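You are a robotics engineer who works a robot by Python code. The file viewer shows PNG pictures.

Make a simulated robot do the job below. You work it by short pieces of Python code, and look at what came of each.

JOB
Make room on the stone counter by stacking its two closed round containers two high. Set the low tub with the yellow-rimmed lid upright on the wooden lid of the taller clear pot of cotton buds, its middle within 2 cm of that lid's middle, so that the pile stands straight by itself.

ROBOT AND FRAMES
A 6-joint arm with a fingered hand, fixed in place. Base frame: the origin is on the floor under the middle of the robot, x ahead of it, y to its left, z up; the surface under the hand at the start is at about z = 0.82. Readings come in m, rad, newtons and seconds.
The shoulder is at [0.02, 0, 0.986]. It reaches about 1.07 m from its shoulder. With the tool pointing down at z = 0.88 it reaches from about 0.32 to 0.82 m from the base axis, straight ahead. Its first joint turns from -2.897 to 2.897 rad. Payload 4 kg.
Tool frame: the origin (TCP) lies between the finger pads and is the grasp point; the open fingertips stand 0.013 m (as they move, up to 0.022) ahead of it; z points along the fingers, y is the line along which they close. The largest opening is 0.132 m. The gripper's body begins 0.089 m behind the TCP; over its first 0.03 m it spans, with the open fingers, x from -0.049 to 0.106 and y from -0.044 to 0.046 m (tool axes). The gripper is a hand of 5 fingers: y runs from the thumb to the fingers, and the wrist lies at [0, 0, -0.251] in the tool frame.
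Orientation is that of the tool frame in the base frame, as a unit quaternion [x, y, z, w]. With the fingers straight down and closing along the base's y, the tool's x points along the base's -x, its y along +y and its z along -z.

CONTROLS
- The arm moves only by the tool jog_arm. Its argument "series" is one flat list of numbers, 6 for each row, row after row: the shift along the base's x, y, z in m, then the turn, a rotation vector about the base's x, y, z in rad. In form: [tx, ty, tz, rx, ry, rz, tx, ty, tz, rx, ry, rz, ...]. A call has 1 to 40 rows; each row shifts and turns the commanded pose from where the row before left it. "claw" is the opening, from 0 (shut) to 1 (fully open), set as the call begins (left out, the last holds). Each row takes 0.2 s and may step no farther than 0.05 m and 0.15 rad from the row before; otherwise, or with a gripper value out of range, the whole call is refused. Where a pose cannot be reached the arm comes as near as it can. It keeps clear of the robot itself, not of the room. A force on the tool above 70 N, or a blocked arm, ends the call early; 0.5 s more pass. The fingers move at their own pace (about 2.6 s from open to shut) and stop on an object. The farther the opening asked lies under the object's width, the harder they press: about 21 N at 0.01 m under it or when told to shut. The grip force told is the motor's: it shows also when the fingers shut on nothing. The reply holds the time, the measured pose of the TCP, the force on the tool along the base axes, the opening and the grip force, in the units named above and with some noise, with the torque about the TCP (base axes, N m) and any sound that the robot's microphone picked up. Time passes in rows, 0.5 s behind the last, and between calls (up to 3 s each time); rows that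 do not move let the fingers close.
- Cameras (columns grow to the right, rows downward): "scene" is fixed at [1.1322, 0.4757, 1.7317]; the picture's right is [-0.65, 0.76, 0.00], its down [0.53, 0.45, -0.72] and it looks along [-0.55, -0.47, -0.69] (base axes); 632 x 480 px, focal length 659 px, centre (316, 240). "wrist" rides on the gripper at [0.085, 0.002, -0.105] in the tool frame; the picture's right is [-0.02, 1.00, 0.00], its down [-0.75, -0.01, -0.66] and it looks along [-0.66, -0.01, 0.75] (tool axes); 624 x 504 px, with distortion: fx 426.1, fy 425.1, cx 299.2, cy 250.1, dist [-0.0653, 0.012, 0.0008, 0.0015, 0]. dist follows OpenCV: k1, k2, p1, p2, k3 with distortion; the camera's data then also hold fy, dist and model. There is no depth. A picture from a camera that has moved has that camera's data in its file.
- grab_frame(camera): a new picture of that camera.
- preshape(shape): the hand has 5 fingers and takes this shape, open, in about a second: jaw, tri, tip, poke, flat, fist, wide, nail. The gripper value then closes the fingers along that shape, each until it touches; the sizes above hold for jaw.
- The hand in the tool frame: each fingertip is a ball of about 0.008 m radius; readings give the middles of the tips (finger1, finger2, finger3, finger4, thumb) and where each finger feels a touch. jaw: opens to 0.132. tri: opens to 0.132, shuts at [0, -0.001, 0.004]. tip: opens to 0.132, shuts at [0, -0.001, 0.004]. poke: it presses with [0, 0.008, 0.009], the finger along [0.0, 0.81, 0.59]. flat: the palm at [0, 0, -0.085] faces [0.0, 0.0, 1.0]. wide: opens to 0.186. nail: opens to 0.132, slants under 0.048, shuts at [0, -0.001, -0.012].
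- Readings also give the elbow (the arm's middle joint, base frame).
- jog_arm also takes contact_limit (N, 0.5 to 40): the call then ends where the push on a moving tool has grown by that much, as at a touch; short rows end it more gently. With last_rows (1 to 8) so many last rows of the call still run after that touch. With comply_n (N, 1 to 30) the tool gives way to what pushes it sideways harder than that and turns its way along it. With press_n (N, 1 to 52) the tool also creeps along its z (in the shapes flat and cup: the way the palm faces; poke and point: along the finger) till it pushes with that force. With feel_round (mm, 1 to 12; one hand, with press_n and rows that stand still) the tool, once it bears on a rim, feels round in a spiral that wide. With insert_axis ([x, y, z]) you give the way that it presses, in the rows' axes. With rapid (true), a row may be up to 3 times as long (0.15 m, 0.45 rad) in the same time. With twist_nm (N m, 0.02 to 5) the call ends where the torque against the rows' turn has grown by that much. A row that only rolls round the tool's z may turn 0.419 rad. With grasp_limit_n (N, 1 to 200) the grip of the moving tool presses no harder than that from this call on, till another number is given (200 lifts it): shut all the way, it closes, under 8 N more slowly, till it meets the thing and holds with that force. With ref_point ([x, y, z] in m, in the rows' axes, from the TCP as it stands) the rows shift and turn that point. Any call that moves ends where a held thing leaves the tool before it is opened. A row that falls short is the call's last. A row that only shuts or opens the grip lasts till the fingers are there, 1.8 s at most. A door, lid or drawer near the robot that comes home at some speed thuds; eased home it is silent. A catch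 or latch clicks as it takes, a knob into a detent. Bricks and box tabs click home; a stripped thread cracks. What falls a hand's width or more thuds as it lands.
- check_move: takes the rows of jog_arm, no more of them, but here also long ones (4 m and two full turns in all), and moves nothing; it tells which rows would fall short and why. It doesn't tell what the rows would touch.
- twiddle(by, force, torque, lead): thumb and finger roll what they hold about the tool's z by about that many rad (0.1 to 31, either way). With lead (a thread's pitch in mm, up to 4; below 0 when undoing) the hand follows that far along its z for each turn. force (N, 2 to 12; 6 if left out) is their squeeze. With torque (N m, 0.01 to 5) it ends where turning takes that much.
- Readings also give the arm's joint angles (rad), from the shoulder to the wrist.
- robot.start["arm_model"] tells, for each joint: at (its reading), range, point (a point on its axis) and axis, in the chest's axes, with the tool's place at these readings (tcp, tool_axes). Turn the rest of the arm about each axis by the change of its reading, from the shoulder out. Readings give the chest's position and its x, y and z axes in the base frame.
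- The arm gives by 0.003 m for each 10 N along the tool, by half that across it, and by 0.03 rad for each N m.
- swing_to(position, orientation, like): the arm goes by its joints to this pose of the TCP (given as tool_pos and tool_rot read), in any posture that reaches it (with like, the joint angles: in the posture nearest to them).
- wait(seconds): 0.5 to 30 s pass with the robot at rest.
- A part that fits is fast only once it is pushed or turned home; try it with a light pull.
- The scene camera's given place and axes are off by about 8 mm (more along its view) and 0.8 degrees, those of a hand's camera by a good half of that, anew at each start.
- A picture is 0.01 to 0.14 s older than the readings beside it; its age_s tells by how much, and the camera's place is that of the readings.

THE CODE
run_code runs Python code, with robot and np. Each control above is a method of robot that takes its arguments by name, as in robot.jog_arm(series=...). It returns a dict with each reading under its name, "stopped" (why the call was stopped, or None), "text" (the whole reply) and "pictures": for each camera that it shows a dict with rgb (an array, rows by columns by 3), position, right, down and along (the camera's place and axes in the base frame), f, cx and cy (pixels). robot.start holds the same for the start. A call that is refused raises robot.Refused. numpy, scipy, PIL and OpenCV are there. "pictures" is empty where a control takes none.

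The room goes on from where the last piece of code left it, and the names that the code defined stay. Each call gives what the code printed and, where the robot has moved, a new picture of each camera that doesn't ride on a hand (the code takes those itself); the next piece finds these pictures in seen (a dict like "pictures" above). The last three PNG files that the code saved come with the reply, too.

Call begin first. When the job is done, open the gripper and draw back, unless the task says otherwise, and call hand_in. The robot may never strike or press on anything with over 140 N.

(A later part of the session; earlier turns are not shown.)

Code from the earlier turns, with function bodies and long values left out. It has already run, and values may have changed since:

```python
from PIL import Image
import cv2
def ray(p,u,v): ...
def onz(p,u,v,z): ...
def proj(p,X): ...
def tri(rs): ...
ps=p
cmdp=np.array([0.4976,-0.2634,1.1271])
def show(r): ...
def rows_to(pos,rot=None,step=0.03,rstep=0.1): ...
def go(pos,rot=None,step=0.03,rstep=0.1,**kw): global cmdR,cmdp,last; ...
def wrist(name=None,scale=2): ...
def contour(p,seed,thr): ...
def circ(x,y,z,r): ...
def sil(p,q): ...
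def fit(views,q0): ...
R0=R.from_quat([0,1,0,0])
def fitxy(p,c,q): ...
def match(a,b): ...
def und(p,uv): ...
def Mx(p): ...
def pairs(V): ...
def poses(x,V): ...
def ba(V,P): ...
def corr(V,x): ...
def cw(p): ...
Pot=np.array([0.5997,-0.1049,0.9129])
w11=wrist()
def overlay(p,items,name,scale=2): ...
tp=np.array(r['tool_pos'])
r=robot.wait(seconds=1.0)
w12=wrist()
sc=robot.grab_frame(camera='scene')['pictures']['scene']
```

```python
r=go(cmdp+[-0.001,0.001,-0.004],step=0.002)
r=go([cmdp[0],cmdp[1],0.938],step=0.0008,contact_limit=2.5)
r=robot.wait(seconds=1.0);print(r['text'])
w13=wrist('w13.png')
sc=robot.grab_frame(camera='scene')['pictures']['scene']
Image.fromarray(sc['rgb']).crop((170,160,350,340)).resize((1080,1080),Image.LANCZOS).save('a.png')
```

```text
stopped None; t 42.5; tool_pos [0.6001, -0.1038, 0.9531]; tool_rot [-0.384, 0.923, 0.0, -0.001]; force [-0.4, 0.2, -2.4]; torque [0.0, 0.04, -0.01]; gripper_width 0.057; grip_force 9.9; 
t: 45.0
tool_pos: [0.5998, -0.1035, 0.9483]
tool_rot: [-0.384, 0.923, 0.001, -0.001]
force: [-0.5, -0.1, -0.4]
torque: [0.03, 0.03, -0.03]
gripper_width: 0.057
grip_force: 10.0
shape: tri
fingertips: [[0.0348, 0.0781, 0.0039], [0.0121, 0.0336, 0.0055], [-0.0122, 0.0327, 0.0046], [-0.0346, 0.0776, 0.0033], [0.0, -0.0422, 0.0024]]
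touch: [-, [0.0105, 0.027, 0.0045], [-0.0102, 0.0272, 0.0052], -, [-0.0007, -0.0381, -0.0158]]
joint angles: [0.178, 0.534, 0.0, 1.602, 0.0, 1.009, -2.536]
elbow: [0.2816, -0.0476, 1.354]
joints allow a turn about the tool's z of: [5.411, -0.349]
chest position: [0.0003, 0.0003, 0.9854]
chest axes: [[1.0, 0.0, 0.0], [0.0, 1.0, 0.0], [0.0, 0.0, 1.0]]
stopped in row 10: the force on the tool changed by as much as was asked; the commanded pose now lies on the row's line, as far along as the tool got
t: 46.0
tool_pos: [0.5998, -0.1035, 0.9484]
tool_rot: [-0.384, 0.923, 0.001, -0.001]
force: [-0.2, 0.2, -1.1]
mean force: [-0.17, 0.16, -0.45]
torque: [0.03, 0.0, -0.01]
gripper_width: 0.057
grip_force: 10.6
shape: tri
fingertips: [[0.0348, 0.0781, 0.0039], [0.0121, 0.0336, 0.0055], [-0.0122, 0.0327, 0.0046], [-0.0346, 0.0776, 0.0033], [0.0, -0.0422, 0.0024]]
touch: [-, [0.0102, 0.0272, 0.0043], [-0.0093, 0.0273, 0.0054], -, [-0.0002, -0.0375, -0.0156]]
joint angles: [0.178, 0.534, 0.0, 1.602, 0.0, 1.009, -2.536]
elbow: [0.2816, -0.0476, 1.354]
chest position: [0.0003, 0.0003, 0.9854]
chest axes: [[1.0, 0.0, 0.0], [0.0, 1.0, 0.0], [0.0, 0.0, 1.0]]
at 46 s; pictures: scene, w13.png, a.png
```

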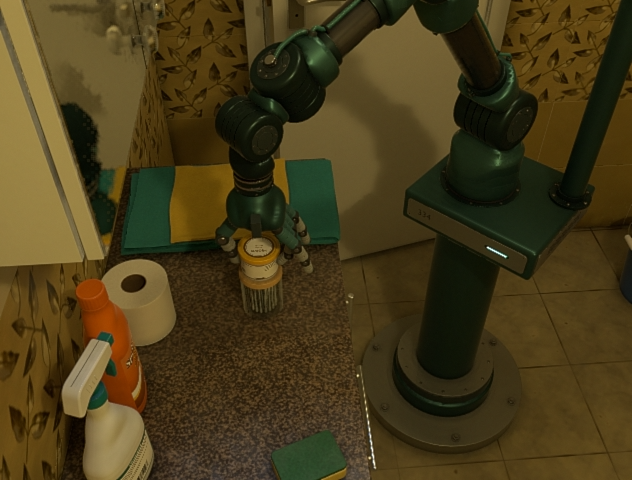

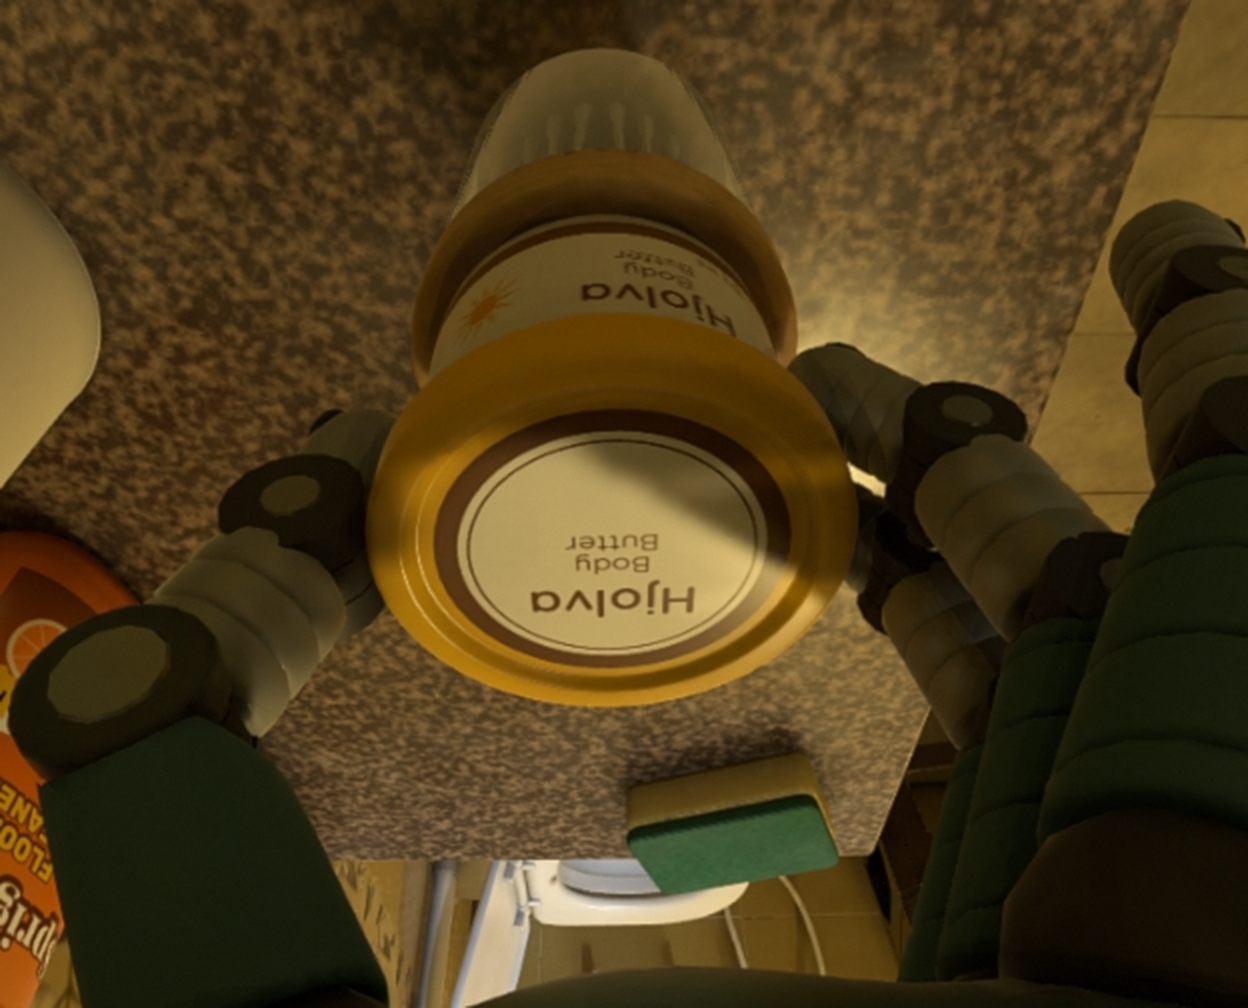

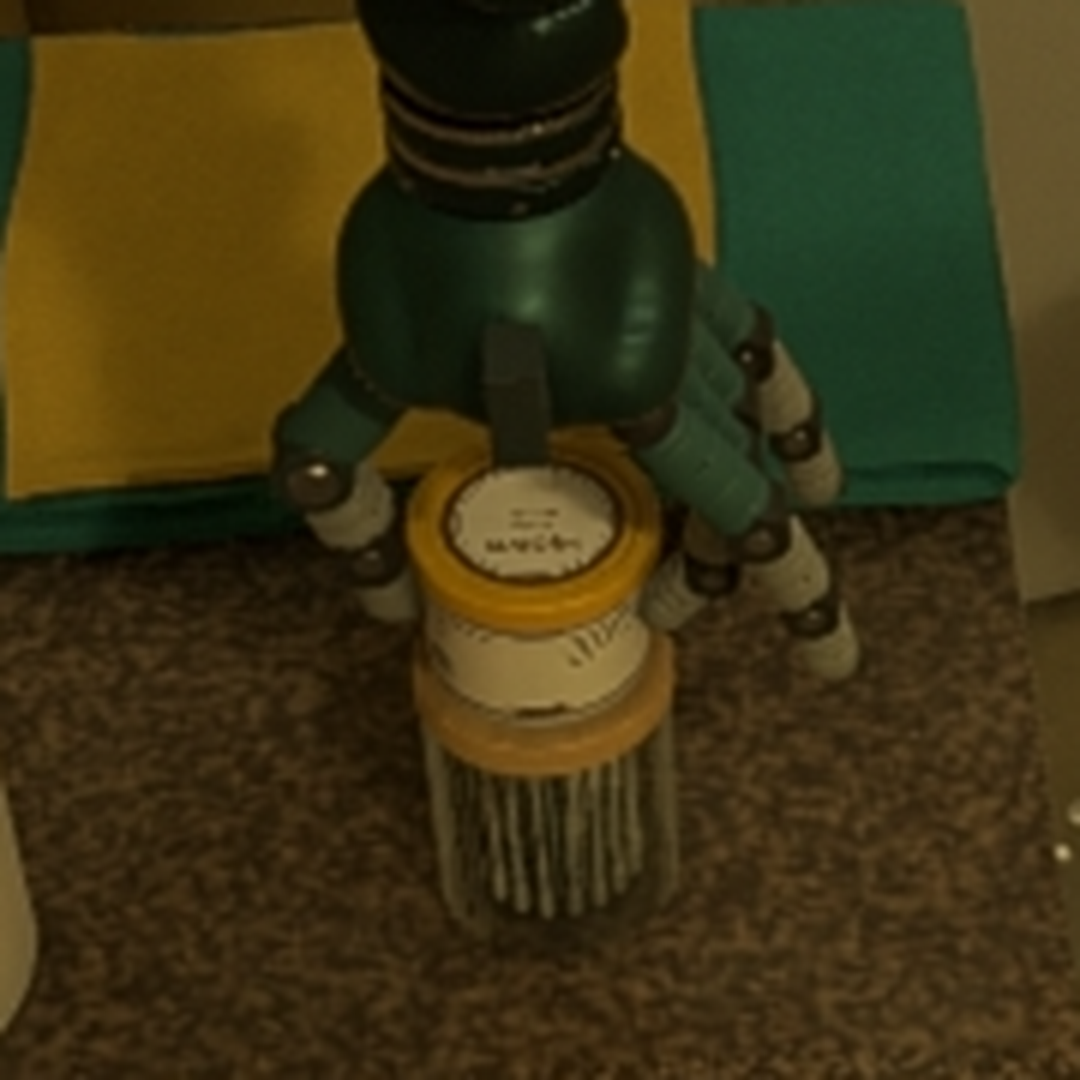

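```python
r=robot.jog_arm(series=[0,0,-0.0005,0,0,0]+[0]*6*4); cmdp=cmdp+[0,0,-0.0005]; print(r['text'])
r=robot.jog_arm(series=[0]*6*5,claw=0.58); show(r)
r=robot.jog_arm(series=[0]*6*7,claw=0.9); print(r['text'])
w14=wrist('w14.png')
sc=robot.grab_frame(camera='scene')['pictures']['scene']
Image.fromarray(sc['rgb']).crop((170,160,350,340)).resize((1080,1080),Image.LANCZOS).save('a.png')
```

```text
t: 47.0
tool_pos: [0.5998, -0.1035, 0.9484]
tool_rot: [-0.384, 0.923, 0.001, -0.001]
force: [0.3, 0.3, -1.4]
mean force: [0.2, -0.23, -0.6]
torque: [0.02, 0.02, 0.0]
gripper_width: 0.057
grip_force: 9.6
shape: tri
fingertips: [[0.0348, 0.0781, 0.0039], [0.0121, 0.0336, 0.0055], [-0.0122, 0.0327, 0.0046], [-0.0346, 0.0776, 0.0033], [0.0, -0.0422, 0.0024]]
touch: [-, [0.0105, 0.027, 0.0052], [-0.0095, 0.027, 0.0053], -, [-0.0006, -0.0382, -0.0164]]
joint angles: [0.178, 0.534, 0.0, 1.602, 0.0, 1.009, -2.534]
elbow: [0.2816, -0.0476, 1.354]
joints allow a turn about the tool's z of: [5.411, -0.349]
chest position: [0.0003, 0.0003, 0.9854]
chest axes: [[1.0, 0.0, 0.0], [0.0, 1.0, 0.0], [0.0, 0.0, 1.0]]
stopped None; t 49.2; tool_pos [0.5987, -0.103, 0.947]; tool_rot [-0.384, 0.923, 0.0, -0.001]; force [-0.5, -0.2, 0.6]; torque [0.01, 0.0, -0.03]; gripper_width 0.0769; grip_force 0.1; 
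t: 51.8
tool_pos: [0.5987, -0.103, 0.947]
tool_rot: [-0.384, 0.923, 0.0, -0.001]
force: [1.9, 0.0, -1.0]
mean force: [-0.36, 0.16, -0.13]
torque: [-0.03, 0.0, -0.04]
gripper_width: 0.1197
grip_force: 0.0
shape: tri
fingertips: [[0.0349, 0.104, -0.012], [0.0119, 0.068, 0.0046], [-0.0119, 0.0669, 0.005], [-0.0345, 0.1029, -0.0122], [-0.0003, -0.0691, 0.0023]]
joint angles: [0.176, 0.534, 0.0, 1.604, 0.0, 1.005, -2.536]
elbow: [0.2816, -0.0476, 1.354]
joints allow a turn about the tool's z of: [5.411, -0.349]
chest position: [0.0003, 0.0003, 0.9854]
chest axes: [[1.0, 0.0, 0.0], [0.0, 1.0, 0.0], [0.0, 0.0, 1.0]]
at 52 s; pictures: scene, w14.png, a.png
```

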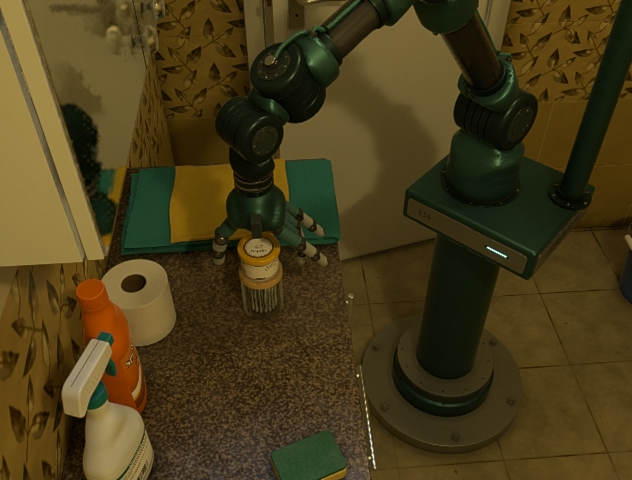

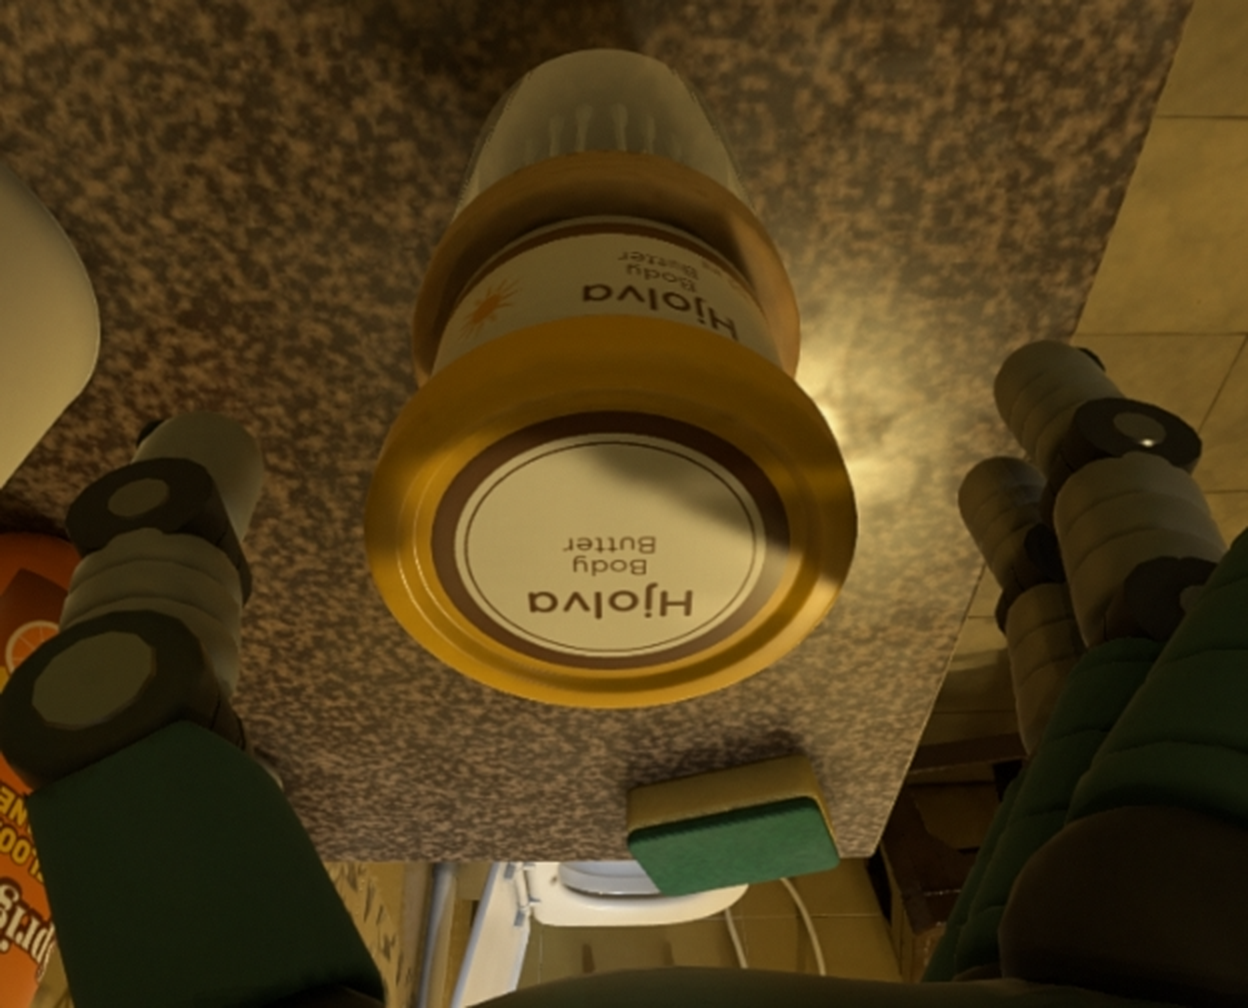

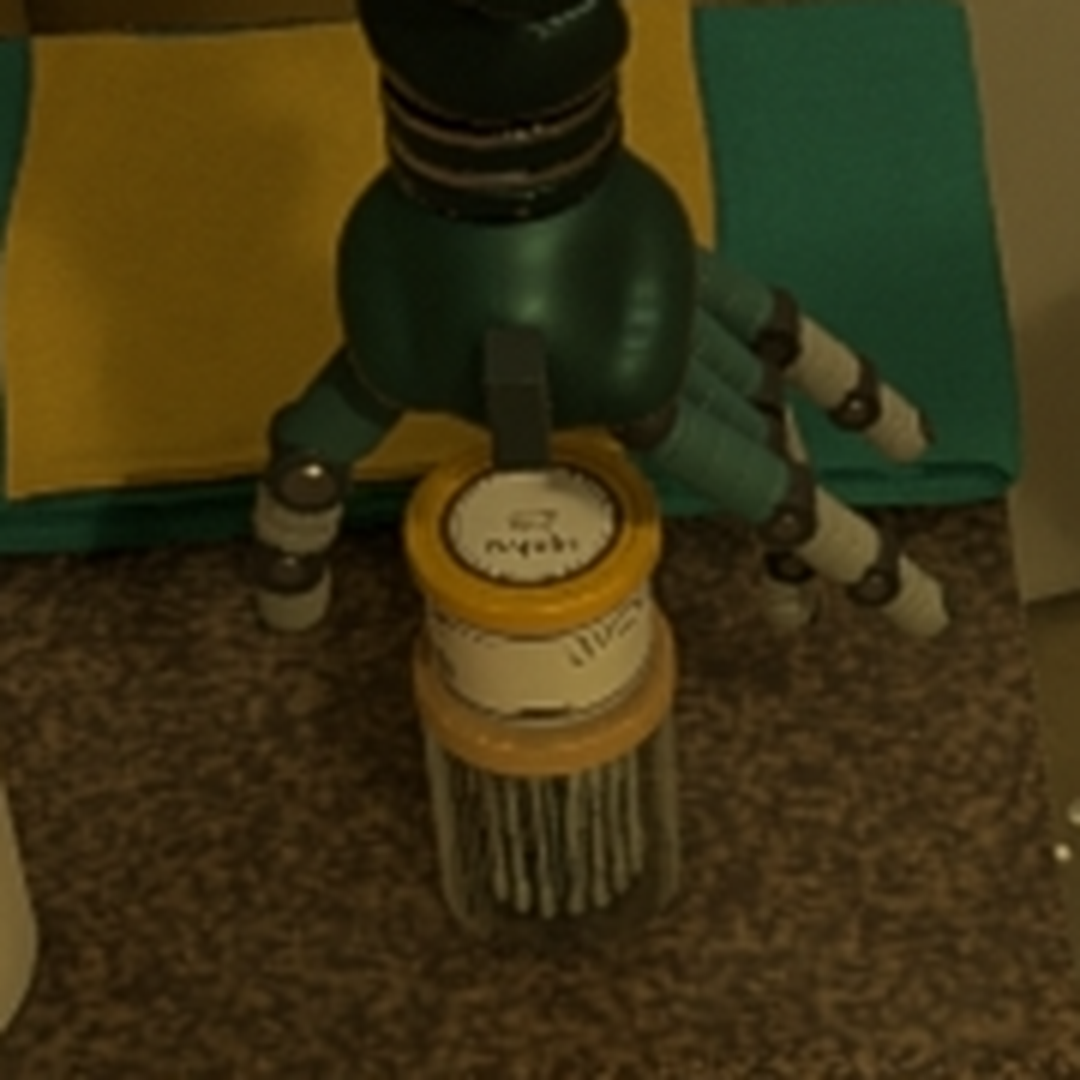

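```python
r=go([cmdp[0],cmdp[1],1.06],step=0.012,claw=1.0)
r=go([0.49,-0.10,1.08],R0,step=0.02)
r=robot.wait(seconds=3);print(r['text'])
w15=wrist()
p15=cw(w15)
overlay(p15,[(circ(Pot[0],Pot[1],0.9145,0.0368),(0,255,0)),(circ(Pot[0],Pot[1],0.9645,0.035),(255,0,255))],'w15.png')
sc=robot.grab_frame(camera='scene')['pictures']['scene']
Image.fromarray(sc['rgb']).crop((170,180,350,360)).resize((1080,1080),Image.LANCZOS).save('a.png')
Image.fromarray(np.hstack([ps['rgb'],sc['rgb']])).save('b.png')
def label_c(p,seed):
    im=cv2.resize(p['rgb'],None,fx=4,fy=4,interpolation=cv2.INTER_CUBIC).astype(float)
    return im
print('pred label px(2x)',proj(p15,[Pot[0],Pot[1],0.962])*2)
```

```text
stopped None; t 54.2; tool_pos [0.6006, -0.1041, 1.0598]; tool_rot [-0.384, 0.923, 0.0, -0.001]; force [0.3, -0.5, -0.7]; torque [0.01, -0.02, -0.01]; gripper_width 0.1321; grip_force 0.0; 
stopped None; t 56.3; tool_pos [0.4898, -0.1018, 1.0783]; tool_rot [0.003, 1.0, -0.003, 0.001]; force [0.8, -0.5, 0.8]; torque [0.01, 0.03, -0.04]; gripper_width 0.1321; grip_force 0.1; 
t: 59.3
tool_pos: [0.49, -0.1017, 1.0782]
tool_rot: [0.0, 1.0, -0.004, 0.0]
force: [0.0, 0.3, 0.0]
mean force: [-0.01, -0.02, 0.14]
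torque: [-0.02, -0.03, 0.0]
gripper_width: 0.1321
grip_force: 0.0
shape: tri
fingertips: [[0.0349, 0.104, -0.012], [0.0123, 0.0741, 0.0054], [-0.0117, 0.0757, 0.0048], [-0.0345, 0.1029, -0.0122], [-0.0003, -0.0762, 0.0022]]
joint angles: [0.206, 0.208, 0.0, 1.735, 0.019, 1.199, -1.792]
elbow: [0.1484, -0.0252, 1.423]
chest position: [0.0003, 0.0003, 0.9854]
chest axes: [[1.0, 0.0, 0.0], [0.0, 1.0, 0.0], [0.0, 0.0, 1.0]]
pred label px(2x) [[607.4089 512.0392]]
at 59 s; pictures: scene, w15.png, a.png, b.png
```

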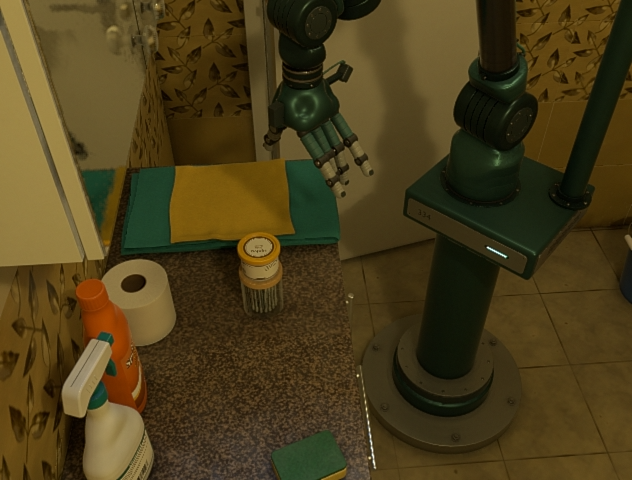

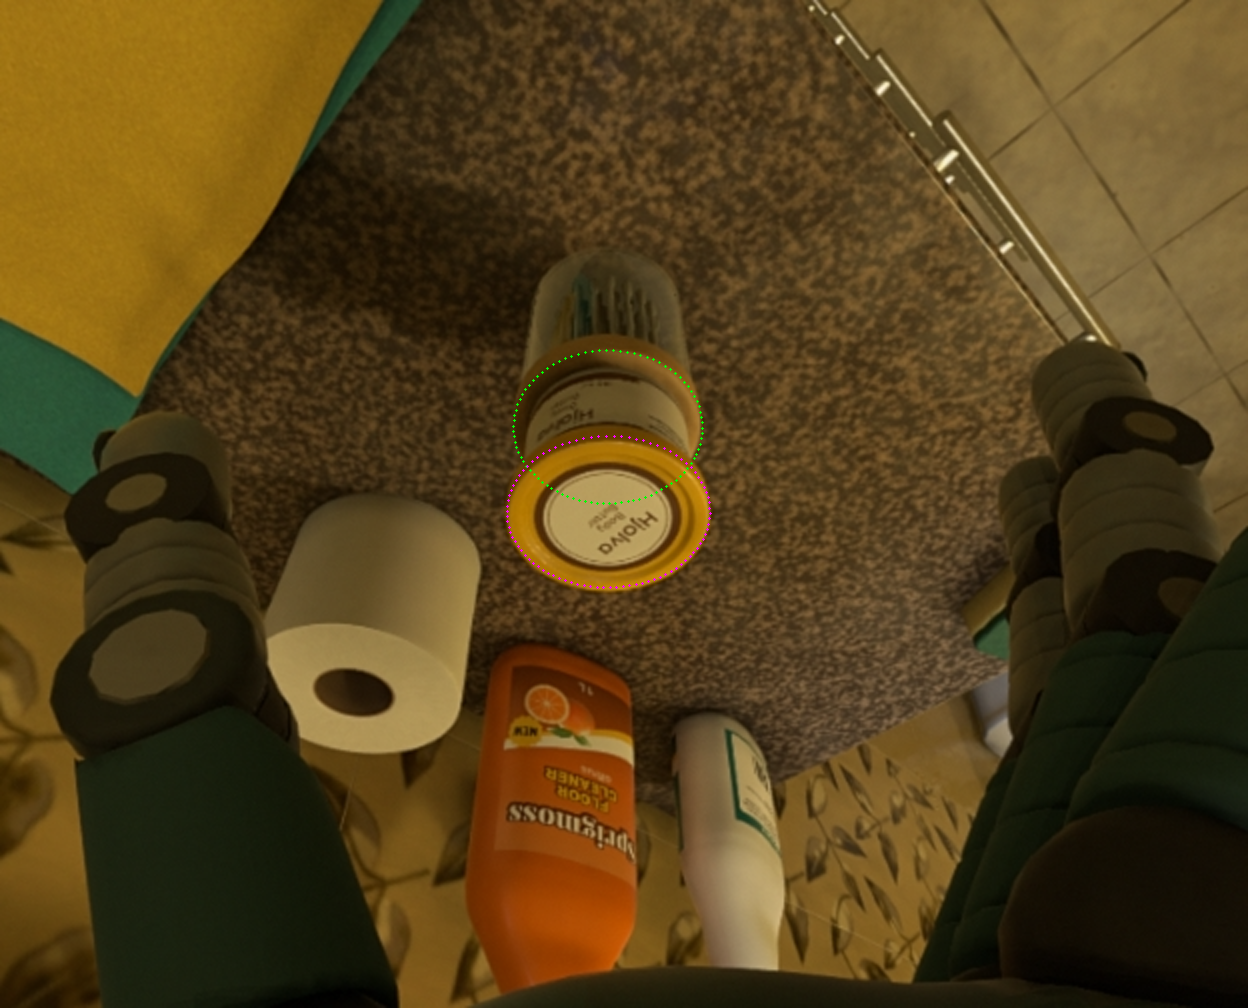

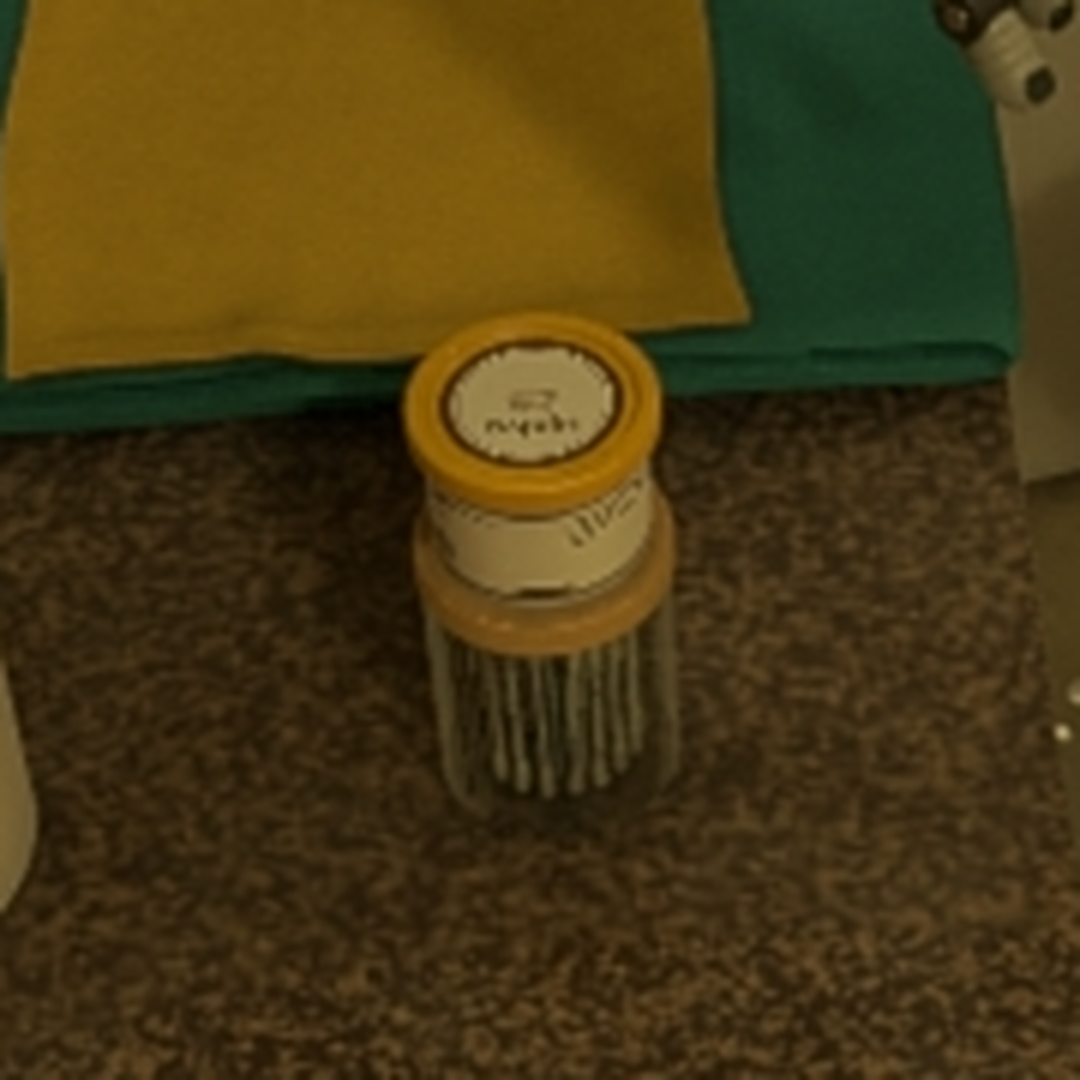

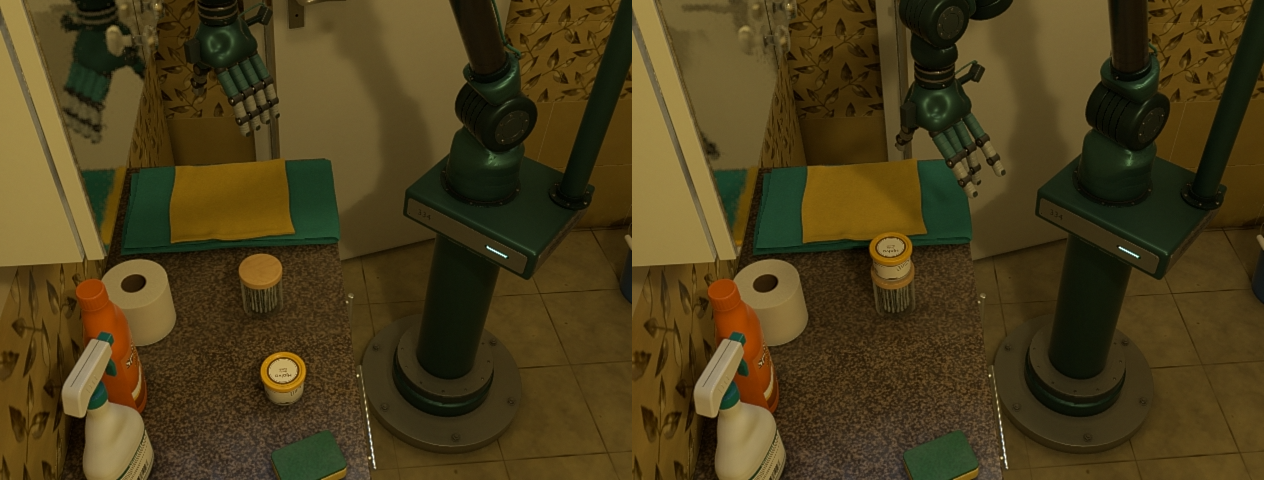

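Request:
hand_in()

```text
Handed in.
```

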